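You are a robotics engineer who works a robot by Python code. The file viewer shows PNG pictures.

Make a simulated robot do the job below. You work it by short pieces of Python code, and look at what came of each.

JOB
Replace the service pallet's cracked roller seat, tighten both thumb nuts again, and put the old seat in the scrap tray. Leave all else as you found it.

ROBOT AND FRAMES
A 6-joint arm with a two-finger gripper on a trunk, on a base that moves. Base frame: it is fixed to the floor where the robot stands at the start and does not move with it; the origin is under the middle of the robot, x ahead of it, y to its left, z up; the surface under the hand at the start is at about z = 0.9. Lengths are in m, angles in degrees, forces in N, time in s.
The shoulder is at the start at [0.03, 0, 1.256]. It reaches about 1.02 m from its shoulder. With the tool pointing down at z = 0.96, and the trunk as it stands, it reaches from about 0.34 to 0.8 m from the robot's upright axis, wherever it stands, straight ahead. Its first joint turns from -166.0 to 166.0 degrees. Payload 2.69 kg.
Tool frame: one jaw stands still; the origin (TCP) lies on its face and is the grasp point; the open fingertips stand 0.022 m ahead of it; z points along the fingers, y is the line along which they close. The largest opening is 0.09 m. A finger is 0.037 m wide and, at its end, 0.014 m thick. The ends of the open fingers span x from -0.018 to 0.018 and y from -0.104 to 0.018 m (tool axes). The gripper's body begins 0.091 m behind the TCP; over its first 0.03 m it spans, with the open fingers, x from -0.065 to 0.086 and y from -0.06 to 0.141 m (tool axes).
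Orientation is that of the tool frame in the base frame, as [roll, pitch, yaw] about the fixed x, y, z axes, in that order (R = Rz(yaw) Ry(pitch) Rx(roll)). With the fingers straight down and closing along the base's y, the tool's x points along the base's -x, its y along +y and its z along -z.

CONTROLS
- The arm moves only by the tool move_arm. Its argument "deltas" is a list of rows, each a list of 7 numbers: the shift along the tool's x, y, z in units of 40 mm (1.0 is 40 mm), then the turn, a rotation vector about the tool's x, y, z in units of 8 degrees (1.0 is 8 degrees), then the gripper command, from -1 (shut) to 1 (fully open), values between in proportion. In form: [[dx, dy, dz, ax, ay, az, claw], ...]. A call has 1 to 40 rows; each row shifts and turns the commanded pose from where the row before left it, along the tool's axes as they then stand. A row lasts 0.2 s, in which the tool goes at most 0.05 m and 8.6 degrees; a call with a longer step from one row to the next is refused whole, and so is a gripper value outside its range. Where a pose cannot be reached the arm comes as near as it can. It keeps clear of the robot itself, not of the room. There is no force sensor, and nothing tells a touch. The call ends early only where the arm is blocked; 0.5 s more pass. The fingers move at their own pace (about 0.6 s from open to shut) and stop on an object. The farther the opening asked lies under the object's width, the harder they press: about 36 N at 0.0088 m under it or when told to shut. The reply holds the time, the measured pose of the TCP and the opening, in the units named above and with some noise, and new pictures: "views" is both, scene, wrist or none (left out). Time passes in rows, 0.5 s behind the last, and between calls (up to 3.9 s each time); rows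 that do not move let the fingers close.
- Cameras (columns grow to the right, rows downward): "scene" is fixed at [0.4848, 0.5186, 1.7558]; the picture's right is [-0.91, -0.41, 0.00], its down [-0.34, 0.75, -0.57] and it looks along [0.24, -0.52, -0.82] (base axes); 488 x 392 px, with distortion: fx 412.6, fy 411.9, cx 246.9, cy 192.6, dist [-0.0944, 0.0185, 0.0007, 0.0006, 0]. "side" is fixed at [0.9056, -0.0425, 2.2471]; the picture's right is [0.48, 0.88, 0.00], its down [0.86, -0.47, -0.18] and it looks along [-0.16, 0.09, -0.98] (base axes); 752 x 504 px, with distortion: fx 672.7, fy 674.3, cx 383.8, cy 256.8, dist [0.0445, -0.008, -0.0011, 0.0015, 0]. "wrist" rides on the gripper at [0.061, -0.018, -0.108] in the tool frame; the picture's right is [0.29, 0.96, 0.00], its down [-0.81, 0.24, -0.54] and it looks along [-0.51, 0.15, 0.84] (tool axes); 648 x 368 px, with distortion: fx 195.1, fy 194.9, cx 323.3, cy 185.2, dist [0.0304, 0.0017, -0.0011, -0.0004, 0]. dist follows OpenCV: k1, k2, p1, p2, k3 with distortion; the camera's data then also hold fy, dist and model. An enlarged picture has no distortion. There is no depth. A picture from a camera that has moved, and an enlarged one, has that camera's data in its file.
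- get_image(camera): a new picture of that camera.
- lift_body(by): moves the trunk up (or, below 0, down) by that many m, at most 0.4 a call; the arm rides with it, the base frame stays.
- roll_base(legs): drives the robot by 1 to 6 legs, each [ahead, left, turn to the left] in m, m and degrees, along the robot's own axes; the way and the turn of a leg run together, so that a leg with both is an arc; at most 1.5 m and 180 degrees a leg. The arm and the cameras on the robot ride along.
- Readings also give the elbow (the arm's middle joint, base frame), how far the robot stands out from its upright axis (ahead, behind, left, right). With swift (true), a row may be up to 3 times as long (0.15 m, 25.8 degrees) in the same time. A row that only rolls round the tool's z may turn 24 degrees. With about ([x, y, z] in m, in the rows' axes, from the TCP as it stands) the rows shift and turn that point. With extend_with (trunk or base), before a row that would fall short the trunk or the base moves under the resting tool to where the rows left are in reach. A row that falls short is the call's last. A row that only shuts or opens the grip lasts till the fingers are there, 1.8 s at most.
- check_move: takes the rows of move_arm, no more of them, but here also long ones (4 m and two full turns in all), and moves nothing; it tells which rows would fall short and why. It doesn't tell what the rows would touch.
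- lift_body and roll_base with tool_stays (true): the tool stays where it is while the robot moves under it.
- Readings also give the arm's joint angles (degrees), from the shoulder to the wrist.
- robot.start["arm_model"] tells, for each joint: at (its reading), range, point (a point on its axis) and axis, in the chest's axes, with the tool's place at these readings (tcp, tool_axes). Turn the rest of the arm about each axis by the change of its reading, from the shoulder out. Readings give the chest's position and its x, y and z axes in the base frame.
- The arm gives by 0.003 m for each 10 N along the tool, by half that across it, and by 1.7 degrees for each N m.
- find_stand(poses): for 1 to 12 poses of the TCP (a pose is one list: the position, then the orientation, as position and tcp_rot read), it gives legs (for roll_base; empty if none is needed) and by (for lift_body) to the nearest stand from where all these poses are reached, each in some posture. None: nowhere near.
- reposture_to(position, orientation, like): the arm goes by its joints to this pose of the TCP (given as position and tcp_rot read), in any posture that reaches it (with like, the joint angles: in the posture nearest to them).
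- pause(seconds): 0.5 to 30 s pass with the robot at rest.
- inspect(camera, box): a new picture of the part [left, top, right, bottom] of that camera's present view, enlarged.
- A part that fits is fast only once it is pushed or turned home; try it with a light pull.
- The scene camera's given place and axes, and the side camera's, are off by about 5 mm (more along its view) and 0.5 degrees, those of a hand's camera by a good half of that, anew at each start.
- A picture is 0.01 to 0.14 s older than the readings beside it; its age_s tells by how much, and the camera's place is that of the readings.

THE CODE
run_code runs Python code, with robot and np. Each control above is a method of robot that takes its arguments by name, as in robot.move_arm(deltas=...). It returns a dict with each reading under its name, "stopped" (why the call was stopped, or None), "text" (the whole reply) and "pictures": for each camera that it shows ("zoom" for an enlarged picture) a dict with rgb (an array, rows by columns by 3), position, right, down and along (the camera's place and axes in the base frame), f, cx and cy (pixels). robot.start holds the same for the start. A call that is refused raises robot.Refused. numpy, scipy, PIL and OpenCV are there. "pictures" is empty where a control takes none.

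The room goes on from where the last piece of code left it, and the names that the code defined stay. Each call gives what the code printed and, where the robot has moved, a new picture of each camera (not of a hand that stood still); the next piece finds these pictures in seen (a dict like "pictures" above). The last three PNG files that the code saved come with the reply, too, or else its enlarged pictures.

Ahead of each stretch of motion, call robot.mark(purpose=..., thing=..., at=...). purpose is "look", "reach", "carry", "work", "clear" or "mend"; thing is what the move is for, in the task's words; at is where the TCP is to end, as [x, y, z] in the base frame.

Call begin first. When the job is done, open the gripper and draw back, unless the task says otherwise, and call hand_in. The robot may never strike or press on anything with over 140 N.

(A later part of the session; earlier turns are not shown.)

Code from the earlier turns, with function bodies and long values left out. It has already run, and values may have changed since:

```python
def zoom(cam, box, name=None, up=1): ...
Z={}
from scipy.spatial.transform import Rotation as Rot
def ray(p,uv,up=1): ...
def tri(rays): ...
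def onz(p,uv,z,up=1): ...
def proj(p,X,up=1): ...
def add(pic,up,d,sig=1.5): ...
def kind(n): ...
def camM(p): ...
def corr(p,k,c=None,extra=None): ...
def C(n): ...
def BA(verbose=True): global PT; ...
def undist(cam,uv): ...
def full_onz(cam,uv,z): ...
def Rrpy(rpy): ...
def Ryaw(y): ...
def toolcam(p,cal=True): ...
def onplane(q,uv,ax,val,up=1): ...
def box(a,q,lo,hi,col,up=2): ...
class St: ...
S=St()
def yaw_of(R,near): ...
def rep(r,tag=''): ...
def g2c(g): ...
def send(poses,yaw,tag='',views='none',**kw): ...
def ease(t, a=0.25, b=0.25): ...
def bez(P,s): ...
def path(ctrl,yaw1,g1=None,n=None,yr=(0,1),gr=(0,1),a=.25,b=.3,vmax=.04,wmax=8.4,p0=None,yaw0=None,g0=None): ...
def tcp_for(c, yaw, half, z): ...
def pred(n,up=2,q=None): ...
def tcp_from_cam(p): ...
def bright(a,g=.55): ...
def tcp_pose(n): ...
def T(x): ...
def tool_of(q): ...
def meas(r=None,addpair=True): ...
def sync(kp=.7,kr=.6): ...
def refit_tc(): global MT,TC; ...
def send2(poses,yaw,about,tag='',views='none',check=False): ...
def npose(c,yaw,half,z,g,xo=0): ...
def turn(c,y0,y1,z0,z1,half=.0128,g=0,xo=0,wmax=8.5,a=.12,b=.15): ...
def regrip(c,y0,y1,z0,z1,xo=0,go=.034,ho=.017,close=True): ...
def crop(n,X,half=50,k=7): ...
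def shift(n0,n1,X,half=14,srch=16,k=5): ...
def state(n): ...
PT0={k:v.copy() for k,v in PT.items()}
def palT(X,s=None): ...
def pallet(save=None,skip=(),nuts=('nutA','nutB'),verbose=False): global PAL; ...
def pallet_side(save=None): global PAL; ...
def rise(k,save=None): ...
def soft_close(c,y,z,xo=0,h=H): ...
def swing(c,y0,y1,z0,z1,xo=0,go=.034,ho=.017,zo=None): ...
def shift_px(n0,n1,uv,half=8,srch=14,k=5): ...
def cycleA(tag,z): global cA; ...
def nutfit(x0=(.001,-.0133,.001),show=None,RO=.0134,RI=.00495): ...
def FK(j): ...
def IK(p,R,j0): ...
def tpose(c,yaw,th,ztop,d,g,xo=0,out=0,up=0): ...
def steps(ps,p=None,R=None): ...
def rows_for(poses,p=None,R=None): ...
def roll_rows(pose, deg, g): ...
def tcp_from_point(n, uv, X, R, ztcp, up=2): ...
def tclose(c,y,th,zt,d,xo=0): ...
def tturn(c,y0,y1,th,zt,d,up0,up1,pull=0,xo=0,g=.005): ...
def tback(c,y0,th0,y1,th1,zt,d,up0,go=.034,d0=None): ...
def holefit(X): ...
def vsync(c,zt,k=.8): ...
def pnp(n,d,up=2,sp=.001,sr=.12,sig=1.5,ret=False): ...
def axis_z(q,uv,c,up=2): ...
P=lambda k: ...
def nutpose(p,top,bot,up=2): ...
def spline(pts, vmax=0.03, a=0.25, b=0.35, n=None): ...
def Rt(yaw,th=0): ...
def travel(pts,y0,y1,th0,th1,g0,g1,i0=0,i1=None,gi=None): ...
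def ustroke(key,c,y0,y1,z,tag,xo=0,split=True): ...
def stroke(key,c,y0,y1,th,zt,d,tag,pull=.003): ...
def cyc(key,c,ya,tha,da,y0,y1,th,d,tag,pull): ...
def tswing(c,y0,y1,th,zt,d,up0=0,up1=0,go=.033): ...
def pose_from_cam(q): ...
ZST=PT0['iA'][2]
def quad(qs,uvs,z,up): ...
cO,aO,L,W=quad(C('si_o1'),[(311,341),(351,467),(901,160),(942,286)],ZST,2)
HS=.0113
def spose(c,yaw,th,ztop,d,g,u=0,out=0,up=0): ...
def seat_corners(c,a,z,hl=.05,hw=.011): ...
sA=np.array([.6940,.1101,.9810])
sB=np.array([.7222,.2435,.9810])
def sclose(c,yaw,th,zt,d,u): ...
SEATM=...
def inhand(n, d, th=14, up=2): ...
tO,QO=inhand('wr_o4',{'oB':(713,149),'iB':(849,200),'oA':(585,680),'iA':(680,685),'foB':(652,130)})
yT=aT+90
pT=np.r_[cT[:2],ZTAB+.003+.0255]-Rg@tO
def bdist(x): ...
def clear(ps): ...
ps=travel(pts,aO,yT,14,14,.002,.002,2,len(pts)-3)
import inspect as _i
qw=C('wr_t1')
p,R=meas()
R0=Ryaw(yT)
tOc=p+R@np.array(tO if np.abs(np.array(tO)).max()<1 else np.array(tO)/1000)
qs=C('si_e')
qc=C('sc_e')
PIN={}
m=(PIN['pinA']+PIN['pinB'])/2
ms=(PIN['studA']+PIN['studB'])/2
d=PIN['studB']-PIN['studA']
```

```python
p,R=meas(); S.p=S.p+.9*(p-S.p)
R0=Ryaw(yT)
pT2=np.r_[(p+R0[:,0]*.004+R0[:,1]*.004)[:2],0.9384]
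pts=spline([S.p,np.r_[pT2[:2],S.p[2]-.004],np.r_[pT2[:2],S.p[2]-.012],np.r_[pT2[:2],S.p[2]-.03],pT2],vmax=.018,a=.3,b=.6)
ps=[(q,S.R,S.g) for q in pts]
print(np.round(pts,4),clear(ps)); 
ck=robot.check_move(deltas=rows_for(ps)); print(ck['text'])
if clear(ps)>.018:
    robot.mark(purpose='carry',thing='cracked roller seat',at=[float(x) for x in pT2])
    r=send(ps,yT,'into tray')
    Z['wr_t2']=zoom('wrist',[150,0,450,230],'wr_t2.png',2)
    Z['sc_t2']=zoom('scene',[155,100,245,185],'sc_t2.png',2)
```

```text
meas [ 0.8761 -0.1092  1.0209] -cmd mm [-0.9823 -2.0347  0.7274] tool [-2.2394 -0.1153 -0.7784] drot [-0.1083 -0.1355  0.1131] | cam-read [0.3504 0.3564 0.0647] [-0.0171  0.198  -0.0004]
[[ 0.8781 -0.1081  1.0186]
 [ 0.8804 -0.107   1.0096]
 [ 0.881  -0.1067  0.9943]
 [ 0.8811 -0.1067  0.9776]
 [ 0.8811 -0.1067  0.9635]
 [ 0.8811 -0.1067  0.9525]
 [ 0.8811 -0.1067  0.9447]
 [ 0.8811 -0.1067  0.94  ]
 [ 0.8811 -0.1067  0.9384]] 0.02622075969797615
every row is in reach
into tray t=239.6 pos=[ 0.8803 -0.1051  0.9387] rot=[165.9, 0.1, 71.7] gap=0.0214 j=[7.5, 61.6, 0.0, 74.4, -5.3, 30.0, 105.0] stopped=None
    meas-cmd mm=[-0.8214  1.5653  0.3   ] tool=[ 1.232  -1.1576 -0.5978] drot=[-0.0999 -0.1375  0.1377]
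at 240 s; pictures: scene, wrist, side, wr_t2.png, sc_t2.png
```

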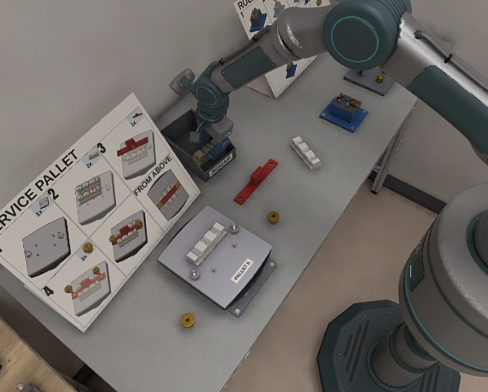

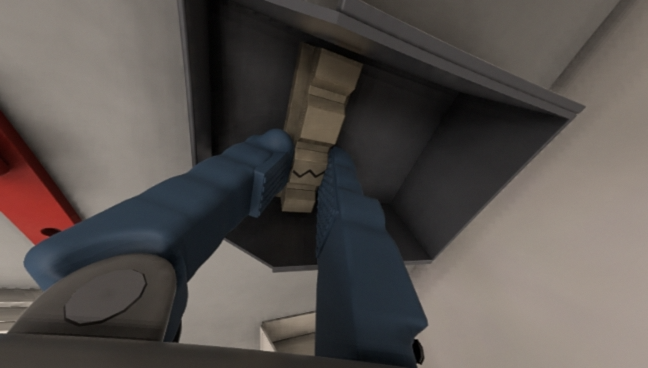

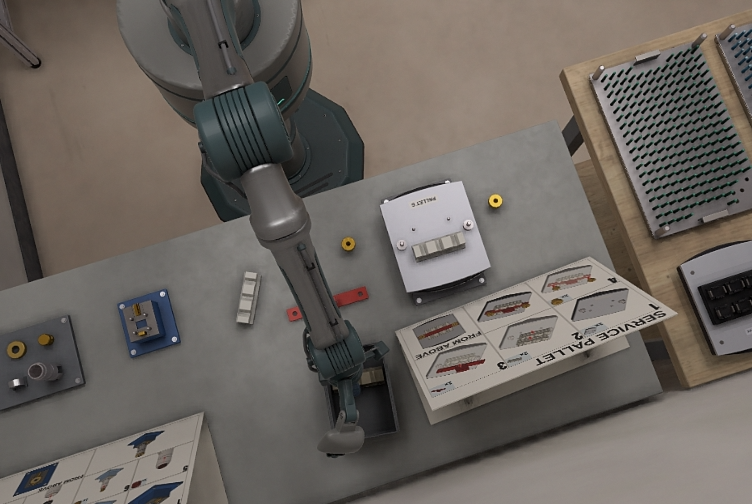

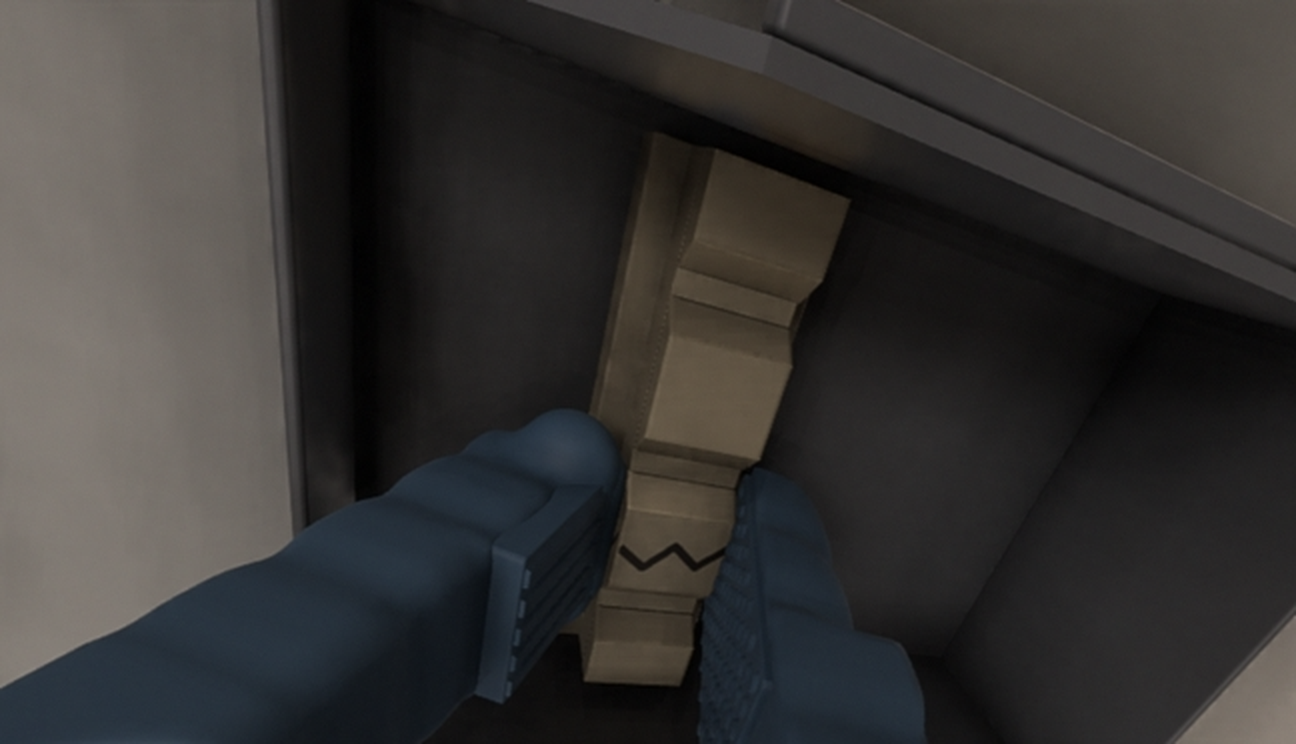

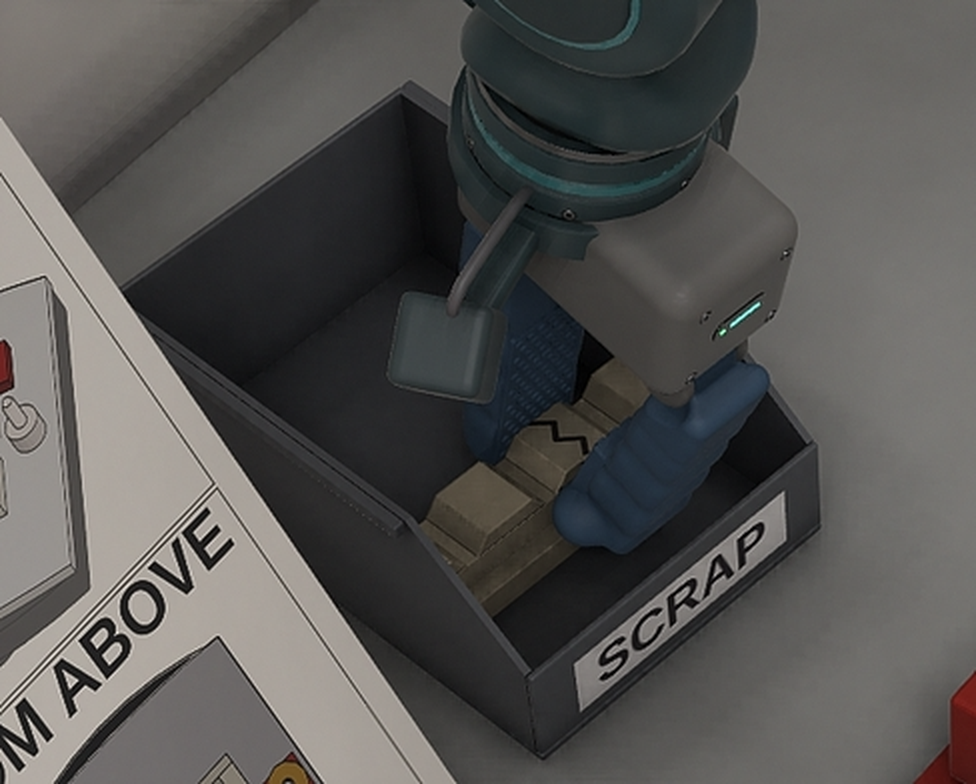

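```python
Z['si_n']=zoom('side',[205,265,295,330],'si_n.png',1.5)
Z['sc_n']=zoom('scene',[275,125,340,181],'sc_n.png',2)
for k in ['n_fr','n_fl','n_nr','n_nl']: print(k,PT0[k],proj(C('si_n'),PT0[k],1.5),proj(C('sc_n'),PT0[k],2))
```

```text
n_fr [ 0.6654 -0.2427  0.9289] [[412.8072 655.3809]] [[367.105  159.1352]]
n_fl [ 0.6784 -0.2252  0.929 ] [[540.1332 672.3892]] [[274.0917 199.6277]]
n_nr [ 0.5855 -0.183   0.9291] [[514.8119  75.123 ]] [[661.0921 500.8803]]
n_nl [ 0.5984 -0.1657  0.9291] [[639.797  92.186]] [[565.5069 544.7819]]
at 240 s; pictures: si_n.png, sc_n.png
```

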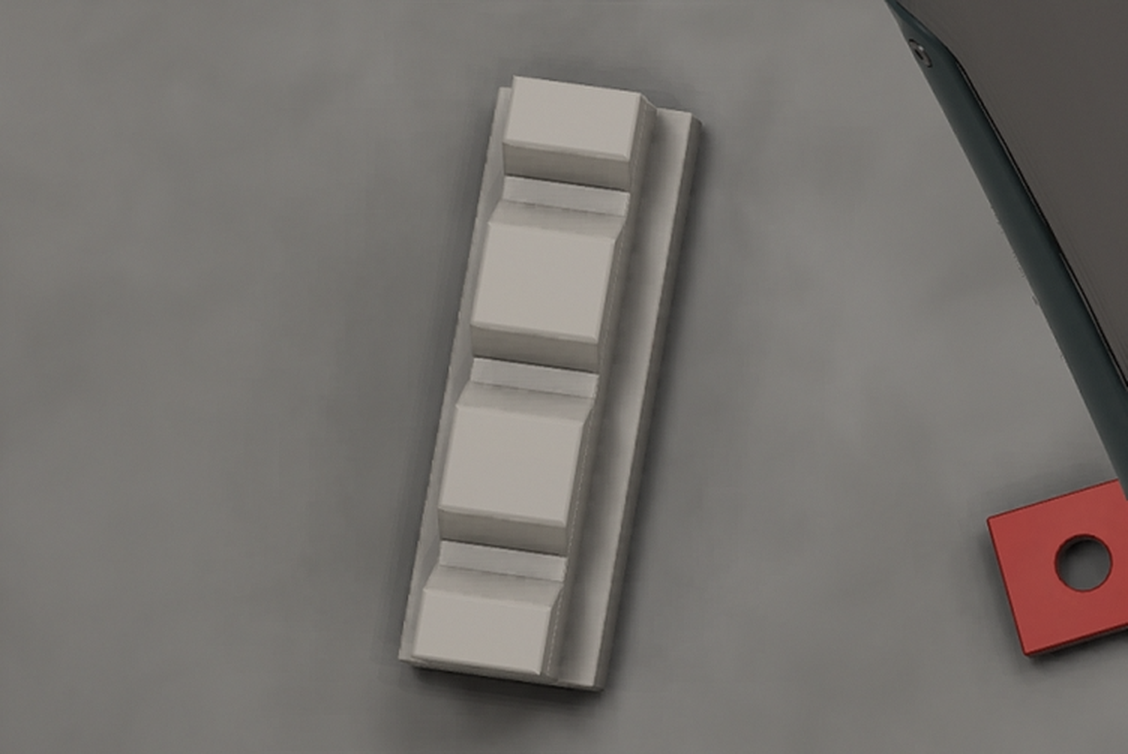

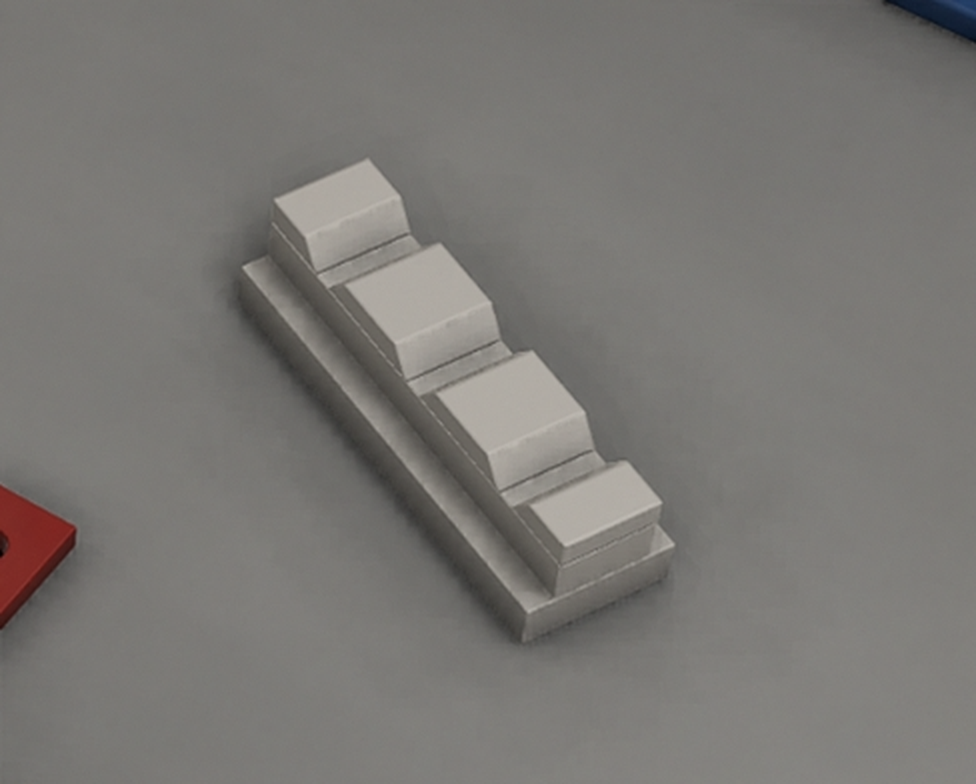

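```python
V=np.array([PT0[k] for k in ['n_fr','n_fl','n_nr','n_nl']]); cN=V.mean(0); a=(V[2]+V[3]-V[0]-V[1])/2; yN=np.degrees(np.arctan2(a[1],a[0])); print(cN,yN)
print(quad(C('si_n'),[(413,654),(541,672),(514,76),(640,93)],.929,1.5))
print(quad(C('sc_n'),[(368,158),(274,200),(661,502),(565,546)],.929,2))
j0=S.r['joints'] if 'joints' in S.r else None
print([k for k in S.r.keys()])
j0=[7.5, 61.6, 0.0, 74.4, -5.3, 30.0, 105.0]
for up in (.05,0):
    q=spose(cN,yN,14,.929,.0045,.034,0,.004,up); print(q[0],IK(q[0],q[1],j0))
p,R=meas()
Sp=S.p+.7*(p-S.p)
R0=Ryaw(yT)
rel=[(Sp,S.R,.030),(Sp+R0[:,1]*.002,S.R,.031),(Sp+R0[:,1]*.003+[0,0,.002],S.R,.031)]
hovN=spose(cN,yN,14,.929,.0045,.034,0,.004,.035)
a0=rel[-1][0]
pts=spline([a0,a0+[0,0,.07],a0+[0,0,.11],a0+[-.02,-.01,.12],hovN[0]+[.06,.03,.06],hovN[0]+[0,0,.05],hovN[0]],vmax=.034,a=.25,b=.35)
tr=travel(pts,yT,yN,14,14,.031,.034,i0=5,i1=len(pts)-2)
ps=rel+tr
for q in ps: print(np.round(q[0],4),round(q[2],3),round(clear([q]),3))
print(steps(ps))
_p=S.p; S.p=Sp; ck=robot.check_move(deltas=rows_for(ps)); S.p=_p; print(ck['text'])
```

```text
[ 0.6319 -0.2041  0.929 ] 143.27674711243895
(array([ 0.6319, -0.2041,  0.929 ]), np.float64(143.35032150816954), np.float64(0.09946484397791275), np.float64(0.021833129646376896))
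(array([ 0.6319, -0.2041,  0.929 ]), np.float64(143.143373422996), np.float64(0.09989365537835923), np.float64(0.021907012997656752))
['stopped', 'text', 'time_s', 'position', 'tcp_rot', 'finger_gap', 'joint angles', 'elbow', "joints allow a turn about the tool's z of", 'trunk travel left (down, up)', 'robot x, y, heading', 'stands out', 'chest position', 'chest axes', 'pictures']
[ 0.6401 -0.1932  0.9857] (array([ 28.6501,  41.6412,   0.    , 111.4182,  30.5506,  28.2787, -19.1448]), np.float64(3.885780586188048e-14))
[ 0.6401 -0.1932  0.9357] (array([ 28.6429,  47.7836,   0.    , 110.1959,  36.0417,  24.1584, -25.2532]), np.float64(9.139911050226601e-13))
   meas [ 0.8806 -0.1055  0.9388] -cmd mm [-0.4803  1.1746  0.4385] tool [ 0.9668 -0.6915 -0.6244] drot [-0.0892 -0.1042  0.1142] | cam-read [ 0.6823 -0.7816  0.2771] [ 0.0214  0.0667 -0.0469]
[ 0.8808 -0.1058  0.9387] 0.03 0.026
[ 0.8827 -0.1065  0.9387] 0.031 0.026
[ 0.8836 -0.1068  0.9407] 0.031 0.026
[ 0.8836 -0.1068  0.9447] 0.031 0.026
[ 0.8836 -0.1068  0.9567] 0.031 0.028
[ 0.8832 -0.107   0.9767] 0.031 0.035
[ 0.8795 -0.1084  1.0044] 0.031 0.049
[ 0.8617 -0.1145  1.0293] 0.031 0.076
[ 0.8328 -0.1242  1.0384] 0.031 0.1
[ 0.8025 -0.1343  1.0395] 0.032 0.107
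[ 0.7722 -0.1445  1.0371] 0.032 0.109
[ 0.7422 -0.1548  1.0324] 0.032 0.121
[ 0.7127 -0.1652  1.0257] 0.032 0.141
[ 0.6848 -0.1753  1.0169] 0.033 0.166
[ 0.6628 -0.1837  1.0064] 0.033 0.188
[ 0.6482 -0.1896  0.9942] 0.033 0.196
[ 0.6416 -0.1925  0.982 ] 0.034 0.193
[ 0.6402 -0.1932  0.9736] 0.034 0.191
[ 0.6401 -0.1932  0.9707] 0.034 0.19
[(0.9, 0.0), (2.0, 0.0), (2.2, 0.0), (4.0, 0.0), (12.0, 0.0), (20.0, 0.0), (28.0, 0.0), (31.2, 0.0), (31.8, 4.3), (32.0, 7.8), (32.0, 7.8), (32.0, 7.8), (32.0, 7.8), (31.0, 7.8), (25.7, 7.8), (19.9, 7.8), (14.2, 7.8), (8.6, 4.3), (2.9, 0.0)]
every row is in reach
at 240 s; pictures: scene, wrist, side, 387_zoom.png
```

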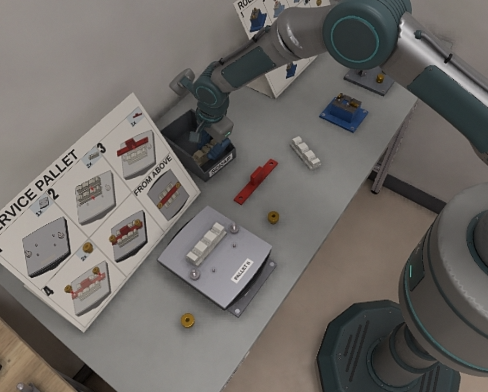

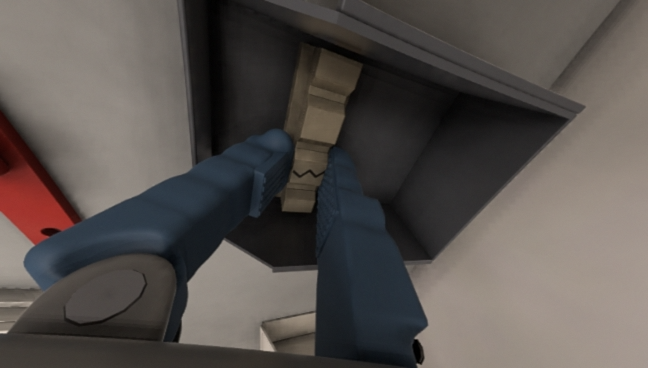

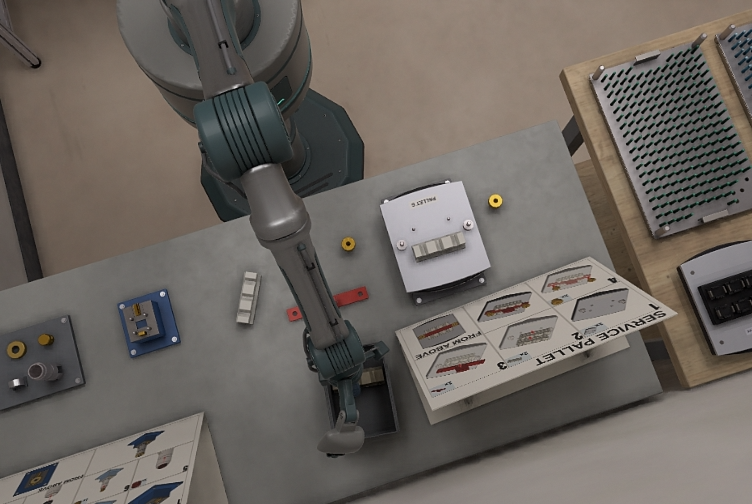

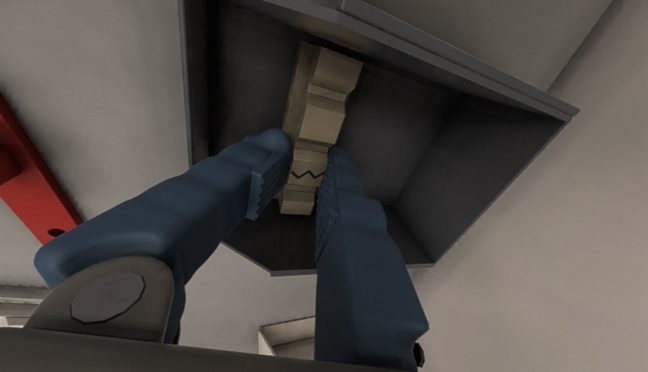

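```python
S.p=Sp
robot.mark(purpose='clear',thing='cracked roller seat',at=[float(x) for x in rel[-1][0]])
r=send(rel,yT,'release')
if r['finger_gap']>.028:
    gN=spose(cN,yN,14,.929,.0045,.034,0,0,0)[0]
    robot.mark(purpose='reach',thing='new roller seat',at=[float(x) for x in gN])
    r=send(tr,yN,'to new seat')
    Z['wr_n1']=zoom('wrist',[150,0,450,230],'wr_n1.png',2)
    Z['sc_t3']=zoom('scene',[155,100,245,185],'sc_t3.png',1.5)
```

```text
release t=241.5 pos=[ 0.8835 -0.1071  0.941 ] rot=[166.1, 0.0, 71.7] gap=0.0309 j=[7.6, 61.7, 0.0, 73.6, -5.0, 30.9, 104.6] stopped=None
    meas-cmd mm=[-0.1363 -0.3232  0.293 ] tool=[-0.3495  0.0428 -0.2913] drot=[ 0.1    -0.0402  0.162 ]
to new seat t=245.3 pos=[ 0.6395 -0.1935  0.9691] rot=[165.8, -0.2, 142.7] gap=0.033 j=[28.4, 43.1, 0.0, 112.0, 33.0, 26.4, -21.2] stopped=None
    meas-cmd mm=[-0.5829 -0.28   -1.6273] tool=[ 0.2997 -0.9496  1.4403] drot=[-0.201   0.0535  0.6081]
at 245 s; pictures: scene, wrist, side, wr_n1.png, sc_t3.png
```

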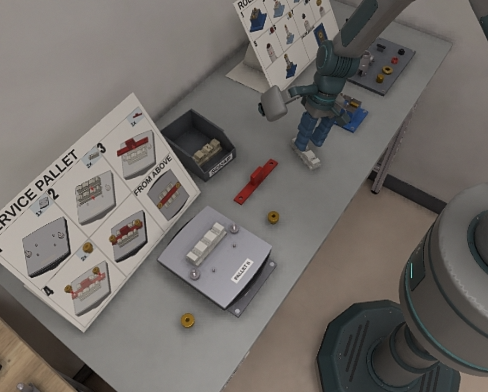

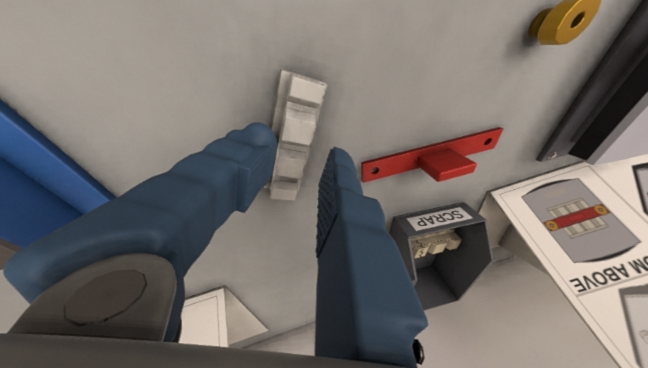

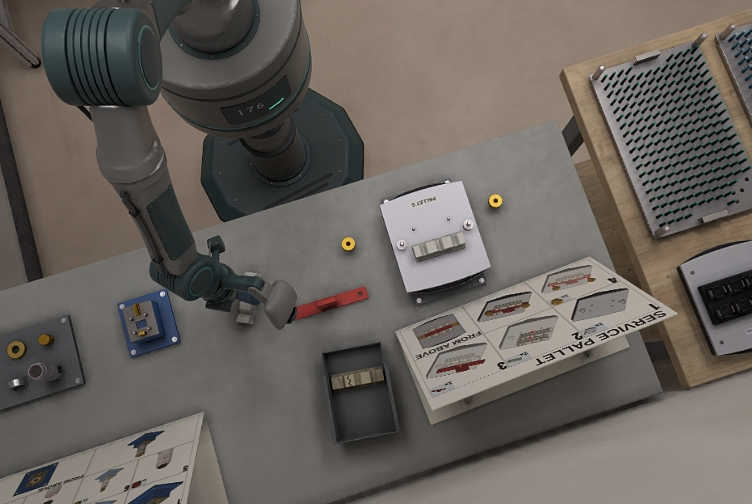

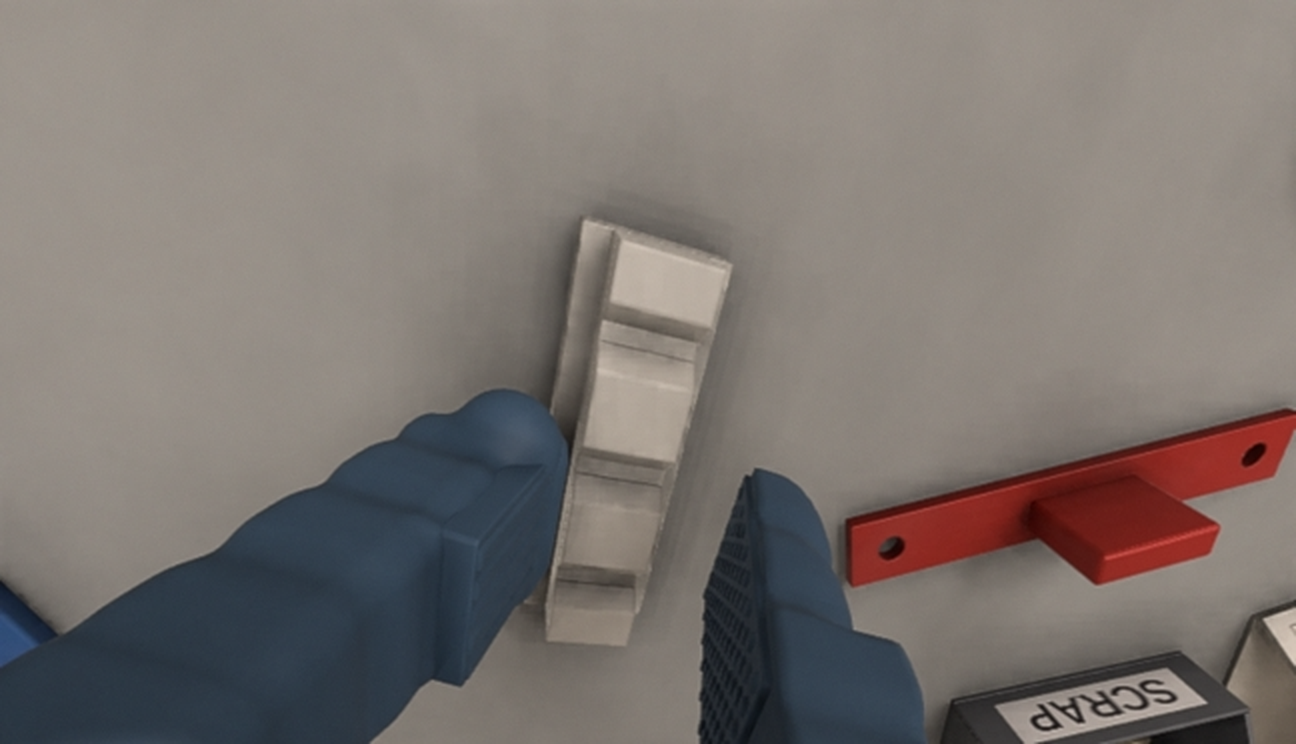

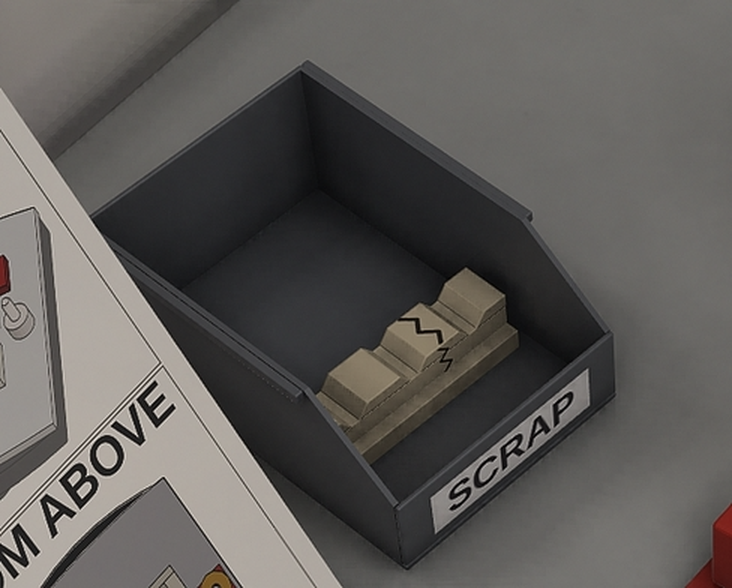

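```python
p,R=meas()
Z['wr_n2']=zoom('wrist',[260,55,360,210],'wr_n2.png',2)
sc=seat_corners(cN,yN,.929)
obs={'oB':(619,236),'iB':(722,267),'oA':(547,642),'iA':(626,645),'foB':(583,217),'fiB':(732,263)}
t,Rs=inhand('wr_n1',obs)
print('seat by wrist',p+R@t,'vs',cN, 'yaw',np.degrees(np.arctan2((R@Rs)[1,0],(R@Rs)[0,0])),'up',(R@Rs)[:,2])
R0=Ryaw(yN); W={k:cN+R0@np.array(v) for k,v in SEATM.items()}
q,x=pnp('wr_n1',[(W[k],obs[k]) for k in obs],ret=True)
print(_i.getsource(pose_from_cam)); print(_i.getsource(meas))
for k in SEATM: print(k,proj(corr(Z['wr_n2'],'wrist'),W[k],2))
```

```text
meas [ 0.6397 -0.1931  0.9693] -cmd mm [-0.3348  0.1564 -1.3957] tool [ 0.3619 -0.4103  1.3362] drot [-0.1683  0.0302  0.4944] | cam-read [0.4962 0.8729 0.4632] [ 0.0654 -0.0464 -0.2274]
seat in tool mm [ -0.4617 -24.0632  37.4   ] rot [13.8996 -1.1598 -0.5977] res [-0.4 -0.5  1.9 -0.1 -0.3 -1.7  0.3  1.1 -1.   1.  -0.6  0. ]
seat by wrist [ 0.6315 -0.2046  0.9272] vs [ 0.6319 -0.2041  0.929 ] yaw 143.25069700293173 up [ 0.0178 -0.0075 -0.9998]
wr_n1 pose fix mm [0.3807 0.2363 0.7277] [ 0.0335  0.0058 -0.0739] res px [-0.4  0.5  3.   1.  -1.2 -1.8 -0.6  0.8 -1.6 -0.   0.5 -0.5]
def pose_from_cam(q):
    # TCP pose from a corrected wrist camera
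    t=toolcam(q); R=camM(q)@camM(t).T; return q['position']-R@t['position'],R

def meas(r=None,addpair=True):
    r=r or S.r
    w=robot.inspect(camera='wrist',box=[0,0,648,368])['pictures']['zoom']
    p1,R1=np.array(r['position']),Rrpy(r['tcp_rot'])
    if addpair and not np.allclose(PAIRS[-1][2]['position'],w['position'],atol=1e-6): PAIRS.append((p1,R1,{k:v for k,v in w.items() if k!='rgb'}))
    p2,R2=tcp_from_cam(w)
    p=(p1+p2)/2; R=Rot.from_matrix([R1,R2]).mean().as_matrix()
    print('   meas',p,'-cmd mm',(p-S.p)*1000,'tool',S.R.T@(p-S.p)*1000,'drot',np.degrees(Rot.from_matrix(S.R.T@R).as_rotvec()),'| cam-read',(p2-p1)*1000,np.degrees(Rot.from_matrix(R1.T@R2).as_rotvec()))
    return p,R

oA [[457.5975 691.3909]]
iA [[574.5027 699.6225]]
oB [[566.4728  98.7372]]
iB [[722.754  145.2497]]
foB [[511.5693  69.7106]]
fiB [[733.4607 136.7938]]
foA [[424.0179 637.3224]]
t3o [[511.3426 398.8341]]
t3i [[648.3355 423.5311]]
at 245 s; pictures: wr_n2.png
```

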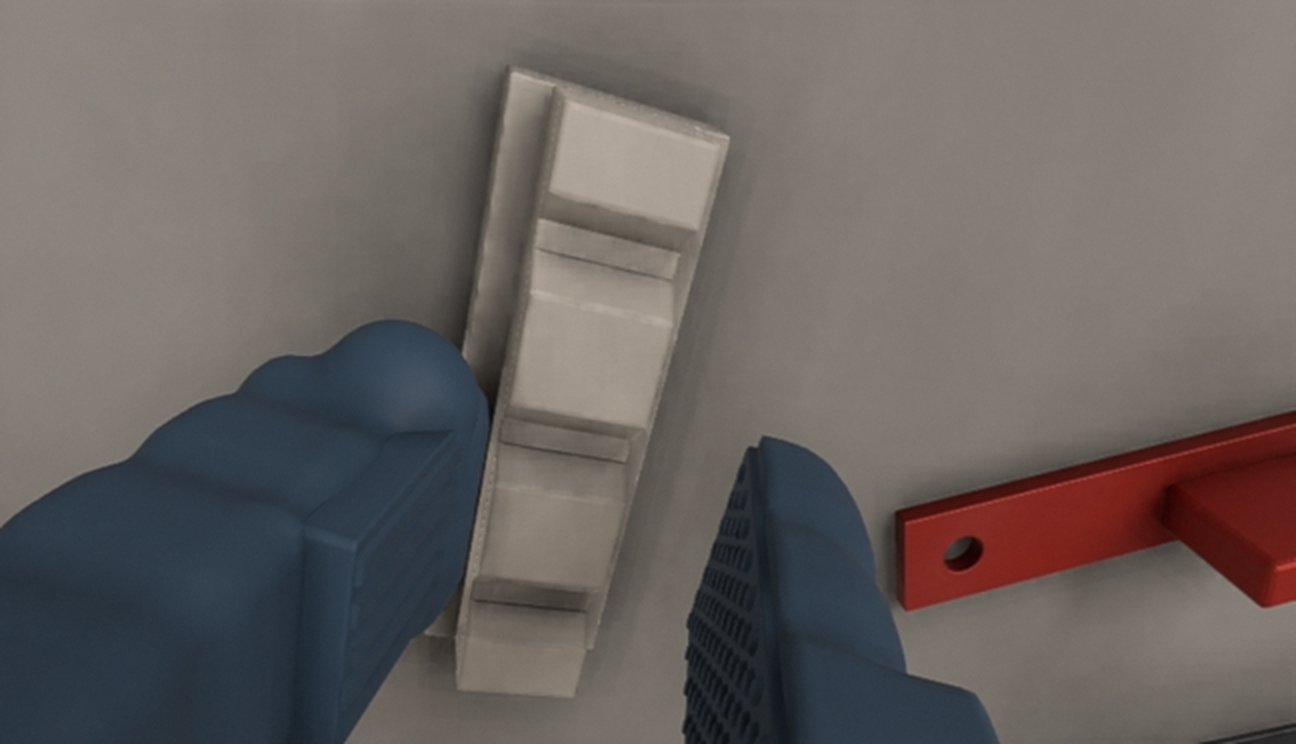

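```python
obs={'oB':(568,101),'iB':(718,145),'foB':(511,66),'fiB':(729,134),'oA':(458,689),'iA':(575,696),'foA':(425,635)}
q,x=pnp('wr_n2',[(W[k],obs[k]) for k in obs],ret=True)
pc,Rc=pose_from_cam(q); print(pc,p,S.p)
S.p=.6*pc+.4*p
S.R=Rot.from_matrix([S.R,R,R]).mean().as_matrix()
ps=[spose(cN,yN,14,.929,.0045,g,0,o,up) for g,o,up in((.033,.004,.029),(.033,.004,.019),(.033,.0035,.009),(.032,.003,.003),(.031,.002,.0003))]+sclose(cN,yN,14,.929,.0045,0)
print(steps(ps))
r=send(ps,yN,'grip new seat')
Z['wr_n3']=zoom('wrist',[150,0,450,230],'wr_n3.png',2)
Z['sc_n3']=zoom('scene',[275,125,340,181],'sc_n3.png',2)
```

```text
wr_n2 pose fix mm [-0.1613  0.0144  0.997 ] [ 0.0382 -0.0475 -0.0756] res px [-2.9 -2.9  2.5 -0.9 -0.4  3.3  2.3  1.7 -0.1 -0.8 -0.8  0.3 -0.6 -0.4]
[ 0.6399 -0.1926  0.9706] [ 0.6397 -0.1931  0.9693] [ 0.6401 -0.1932  0.9707]
[(5.4, 0.3), (10.0, 0.0), (10.0, 0.0), (6.0, 0.0), (2.9, 0.0), (1.0, 0.0), (1.0, 0.0), (0.1, 0.0), (0.0, 0.0), (0.0, 0.0), (0.1, 0.0)]
grip new seat t=248.4 pos=[ 0.6381 -0.1972  0.9362] rot=[166.3, 0.1, 143.6] gap=0.0219 j=[28.8, 47.1, 0.0, 111.2, 35.9, 23.6, -25.5] stopped=None
    meas-cmd mm=[ 0.4089 -0.7739  0.4727] tool=[-0.7905 -0.2503 -0.5496] drot=[ 0.2997 -0.0197 -0.3378]
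at 248 s; pictures: scene, wrist, side, wr_n3.png, sc_n3.png
```

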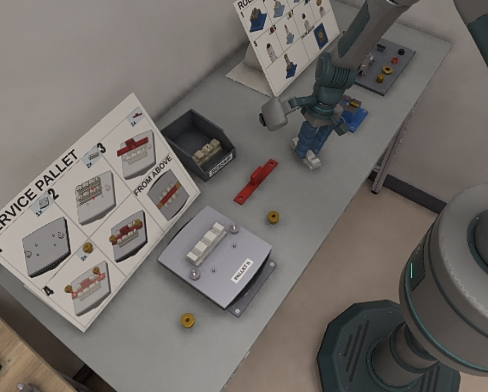

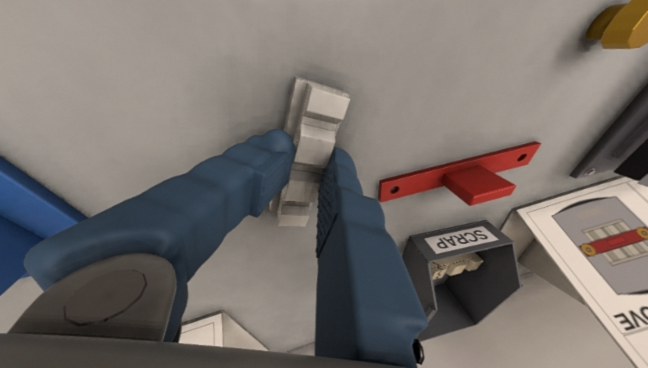

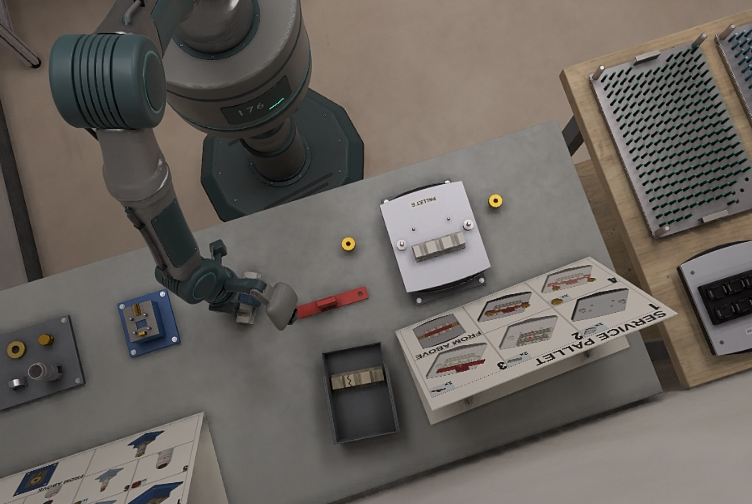

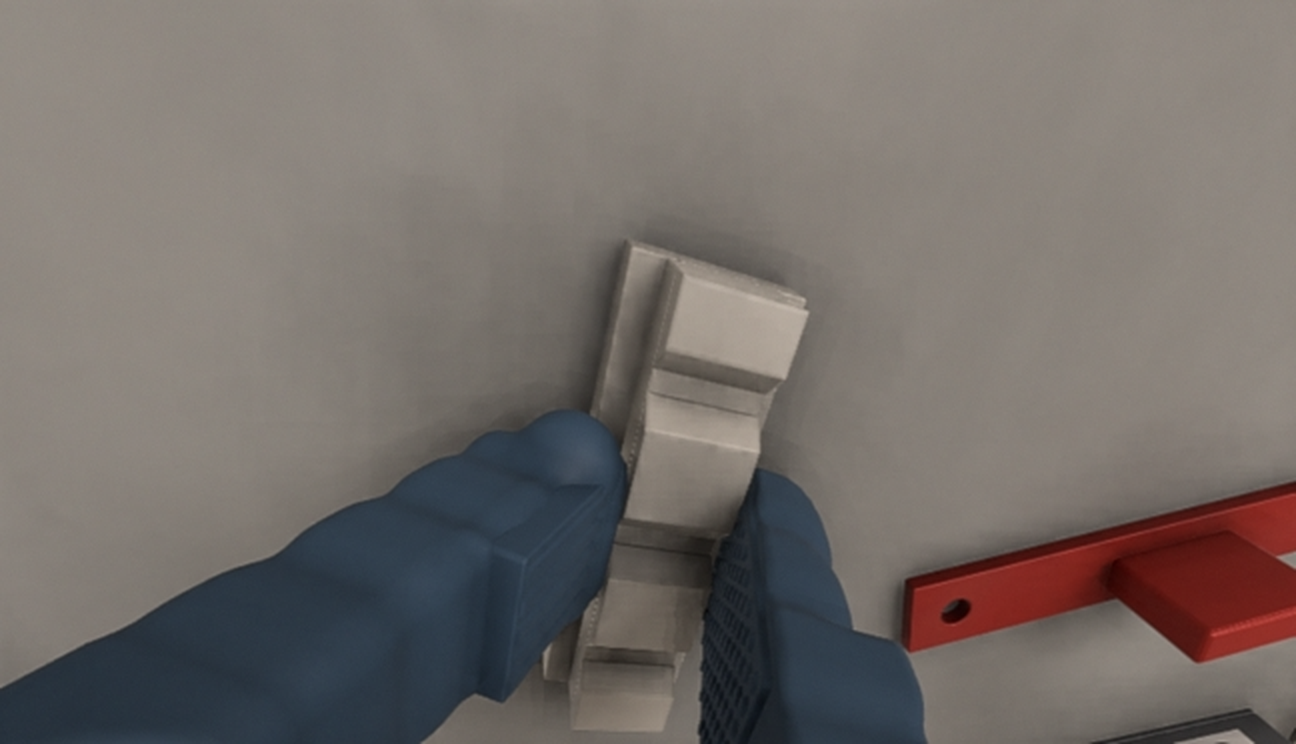

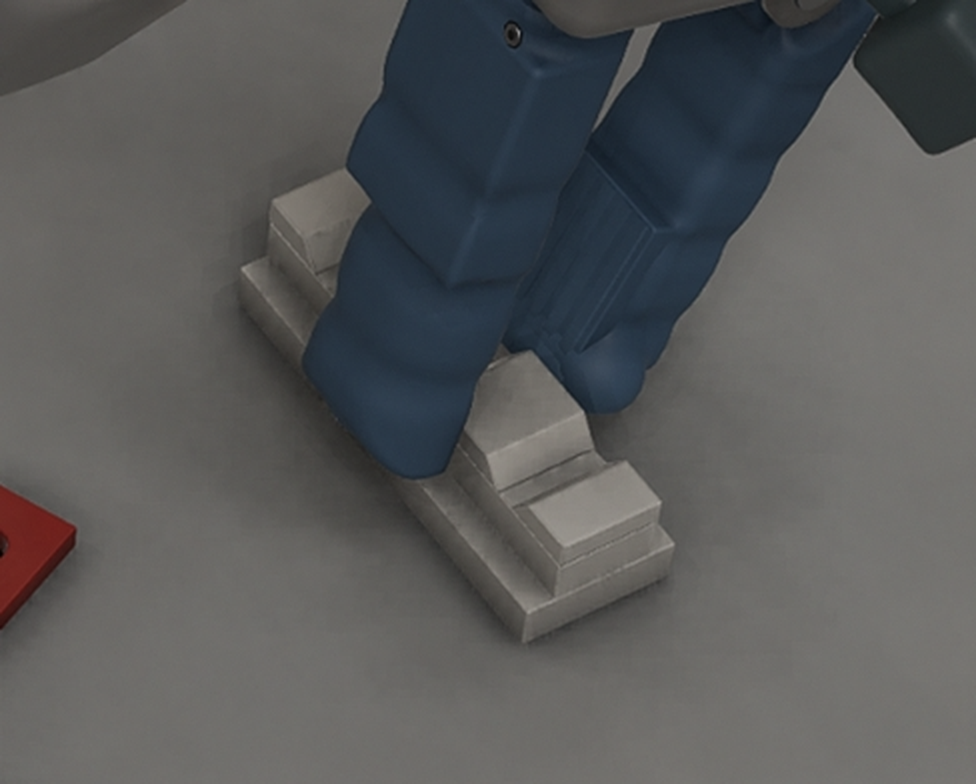

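```python
obs3={'oB':(683,275),'iB':(809,310),'foB':(627,239),'fiB':(806,299),'oA':(573,729),'iA':(664,731),'foA':(543,679)}
tN0,RN0=inhand('wr_n3',obs3)
p,R=meas(); S.p=S.p+.5*(p-S.p)
cPin=(PIN['pinA']+PIN['pinB'])/2; yP=78.15
hv=spose(cPin,yP,14,ZST,.0045,.002,0,0,.022); fin=spose(cPin,yP,14,ZST,.0045,.002,0,0,0)
a0=S.p
pts=spline([a0,a0+[0,0,.05],a0+[0,.0,.11],a0+[.01,.1,.13],hv[0]+[-.025,-.13,.05],hv[0]+[0,-.01,.07],hv[0]+[0,0,.045],hv[0]],vmax=.033,a=.25,b=.4)
ps=travel(pts,yN,yP,14,14,.002,.002,i0=2,i1=len(pts)-6)
def lowest(q):
    X=np.array([[sx*.05,sy*.017,.0255] for sx in(-1,1) for sy in (-1,1)]); return q[0]+(q[1]@(RN0@X.T+tN0[:,None])).T
for q in ps:
    L=lowest(q); print(np.round(q[0],4),'bottom',round(L[:,2].min(),4),'lead',np.round(L[L[:,1].argmax()][:2],3),round(clear([q]),3))
print(steps(ps)); print(robot.check_move(deltas=rows_for(ps))['text'])
```

```text
seat in tool mm [  0.6482 -10.6133   4.3755] rot [15.3185  1.2391 -0.122 ] res [-1.2 -1.2  0.3  0.3  1.2  3.9  1.2 -3.2 -0.7  0.  -1.3 -1.   0.2  1.2]
   meas [ 0.638  -0.1975  0.9361] -cmd mm [ 0.2642 -1.0602  0.3848] tool [-0.8457 -0.5782 -0.5407] drot [ 0.2762 -0.0166 -0.234 ] | cam-read [-0.2894 -0.5726 -0.1758] [-0.047   0.0066  0.2075]
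[ 0.6378 -0.197   0.9388] bottom 0.9051 lead [ 0.601 -0.161] 0.182
[ 0.6378 -0.1968  0.9475] bottom 0.9138 lead [ 0.601 -0.161] 0.185
[ 0.638  -0.1957  0.962 ] bottom 0.9283 lead [ 0.603 -0.158] 0.19
[ 0.6385 -0.1907  0.9816] bottom 0.9479 lead [ 0.606 -0.15 ] 0.196
[ 0.6401 -0.1768  1.0035] bottom 0.9698 lead [ 0.611 -0.134] 0.197
[ 0.6431 -0.1523  1.0224] bottom 0.9887 lead [ 0.618 -0.107] 0.19
[ 0.6469 -0.1234  1.0353] bottom 1.0016 lead [ 0.625 -0.076] 0.181
[ 0.6511 -0.093   1.0443] bottom 1.0105 lead [ 0.633 -0.044] 0.171
[ 0.6555 -0.0621  1.0507] bottom 1.017 lead [ 0.642 -0.012] 0.162
[ 0.6601 -0.0308  1.0554] bottom 1.0216 lead [0.65 0.02] 0.155
[0.6648 0.0006 1.0587] bottom 1.025 lead [0.659 0.052] 0.15
[0.6698 0.0321 1.0609] bottom 1.0272 lead [0.668 0.084] 0.148
[0.6748 0.0636 1.062 ] bottom 1.0282 lead [0.678 0.115] 0.148
[0.6798 0.094  1.0617] bottom 1.0279 lead [0.687 0.145] 0.149
[0.6843 0.1207 1.0597] bottom 1.026 lead [0.662 0.174] 0.149
[0.6883 0.1436 1.0557] bottom 1.022 lead [0.67  0.198] 0.148
[0.6914 0.162  1.0487] bottom 1.015 lead [0.675 0.218] 0.143
[0.6934 0.1738 1.0379] bottom 1.0041 lead [0.677 0.229] 0.137
[0.6941 0.1784 1.0261] bottom 0.9924 lead [0.678 0.234] 0.131
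[0.6942 0.1795 1.0171] bottom 0.9834 lead [0.678 0.235] 0.126
[0.6942 0.1796 1.0117] bottom 0.9779 lead [0.678 0.235] 0.124
[0.6942 0.1796 1.0099] bottom 0.9761 lead [0.678 0.235] 0.123
[(2.9, 0.0), (8.7, 0.0), (14.5, 2.5), (20.3, 4.6), (26.0, 4.6), (31.1, 4.6), (31.9, 4.6), (31.9, 4.6), (31.9, 4.6), (31.9, 4.6), (31.9, 4.6), (31.9, 4.6), (31.9, 4.6), (30.8, 4.6), (27.2, 4.6), (23.6, 4.6), (19.9, 2.5), (16.2, 0.0), (12.6, 0.0), (9.1, 0.0), (5.4, 0.0), (1.8, 0.0)]
every row is in reach
at 248 s; pictures: scene, wrist, side, 401_zoom.png
```

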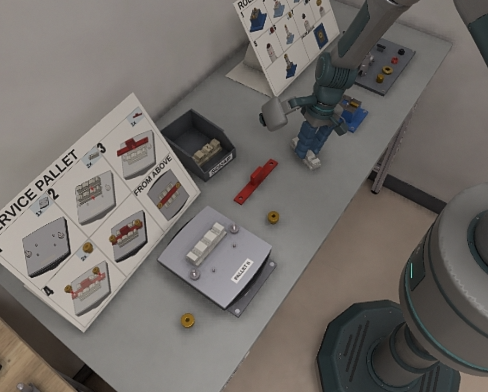

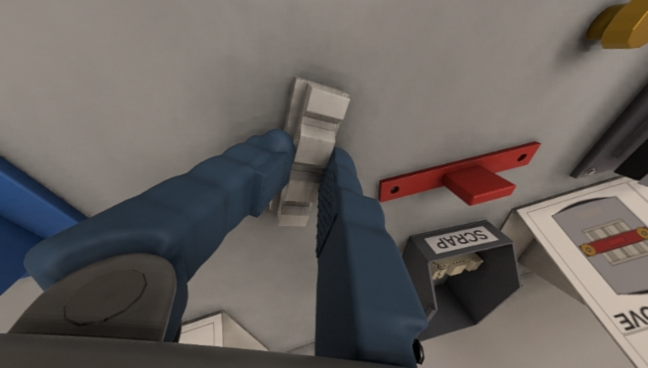

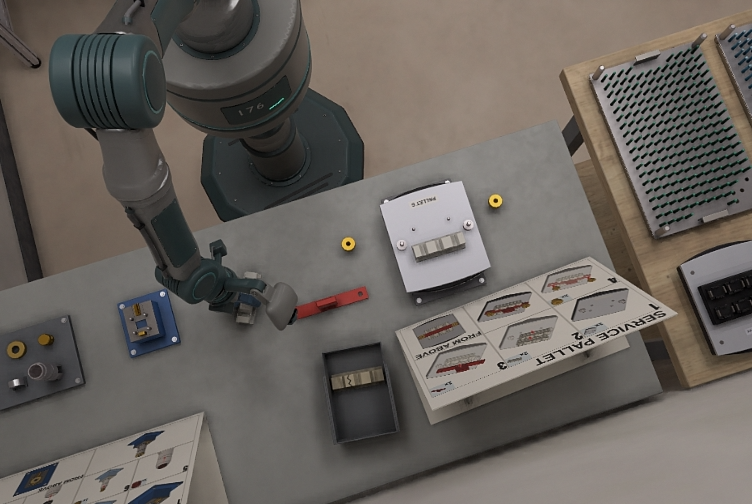

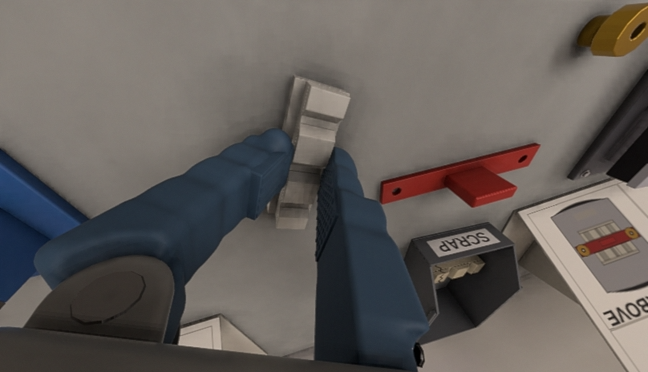

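```python
robot.mark(purpose='carry',thing='new roller seat',at=[float(x) for x in fin[0]])
r=send(ps,yP,'over pins')
Z['wr_n4']=zoom('wrist',[150,0,450,230],'wr_n4.png',2)
Z['sc_n4']=zoom('scene',[175,212,256,282],'sc_n4.png',2.5)
Z['si_n4']=zoom('side',[380,195,505,279],'si_n4.png',2)
p,R=meas()
```

```text
over pins t=253.7 pos=[0.692  0.1817 1.0088] rot=[165.8, 0.0, 78.4] gap=0.0219 j=[-22.3, 39.1, 0.0, 111.1, -24.6, 19.5, 146.4] stopped=None
    meas-cmd mm=[-2.1959  2.0745 -1.0692] tool=[ 1.5793 -2.7573  0.4145] drot=[-0.2     0.0609 -0.2425]
   meas [0.692  0.1818 1.0085] -cmd mm [-2.1732  2.1949 -1.367 ] tool [ 1.7019 -2.8317  0.7028] drot [-0.1802  0.0126 -0.2706] | cam-read [ 0.0455  0.2409 -0.5955] [ 0.0399 -0.0963 -0.0563]
at 254 s; pictures: scene, wrist, side, wr_n4.png, sc_n4.png, si_n4.png
```

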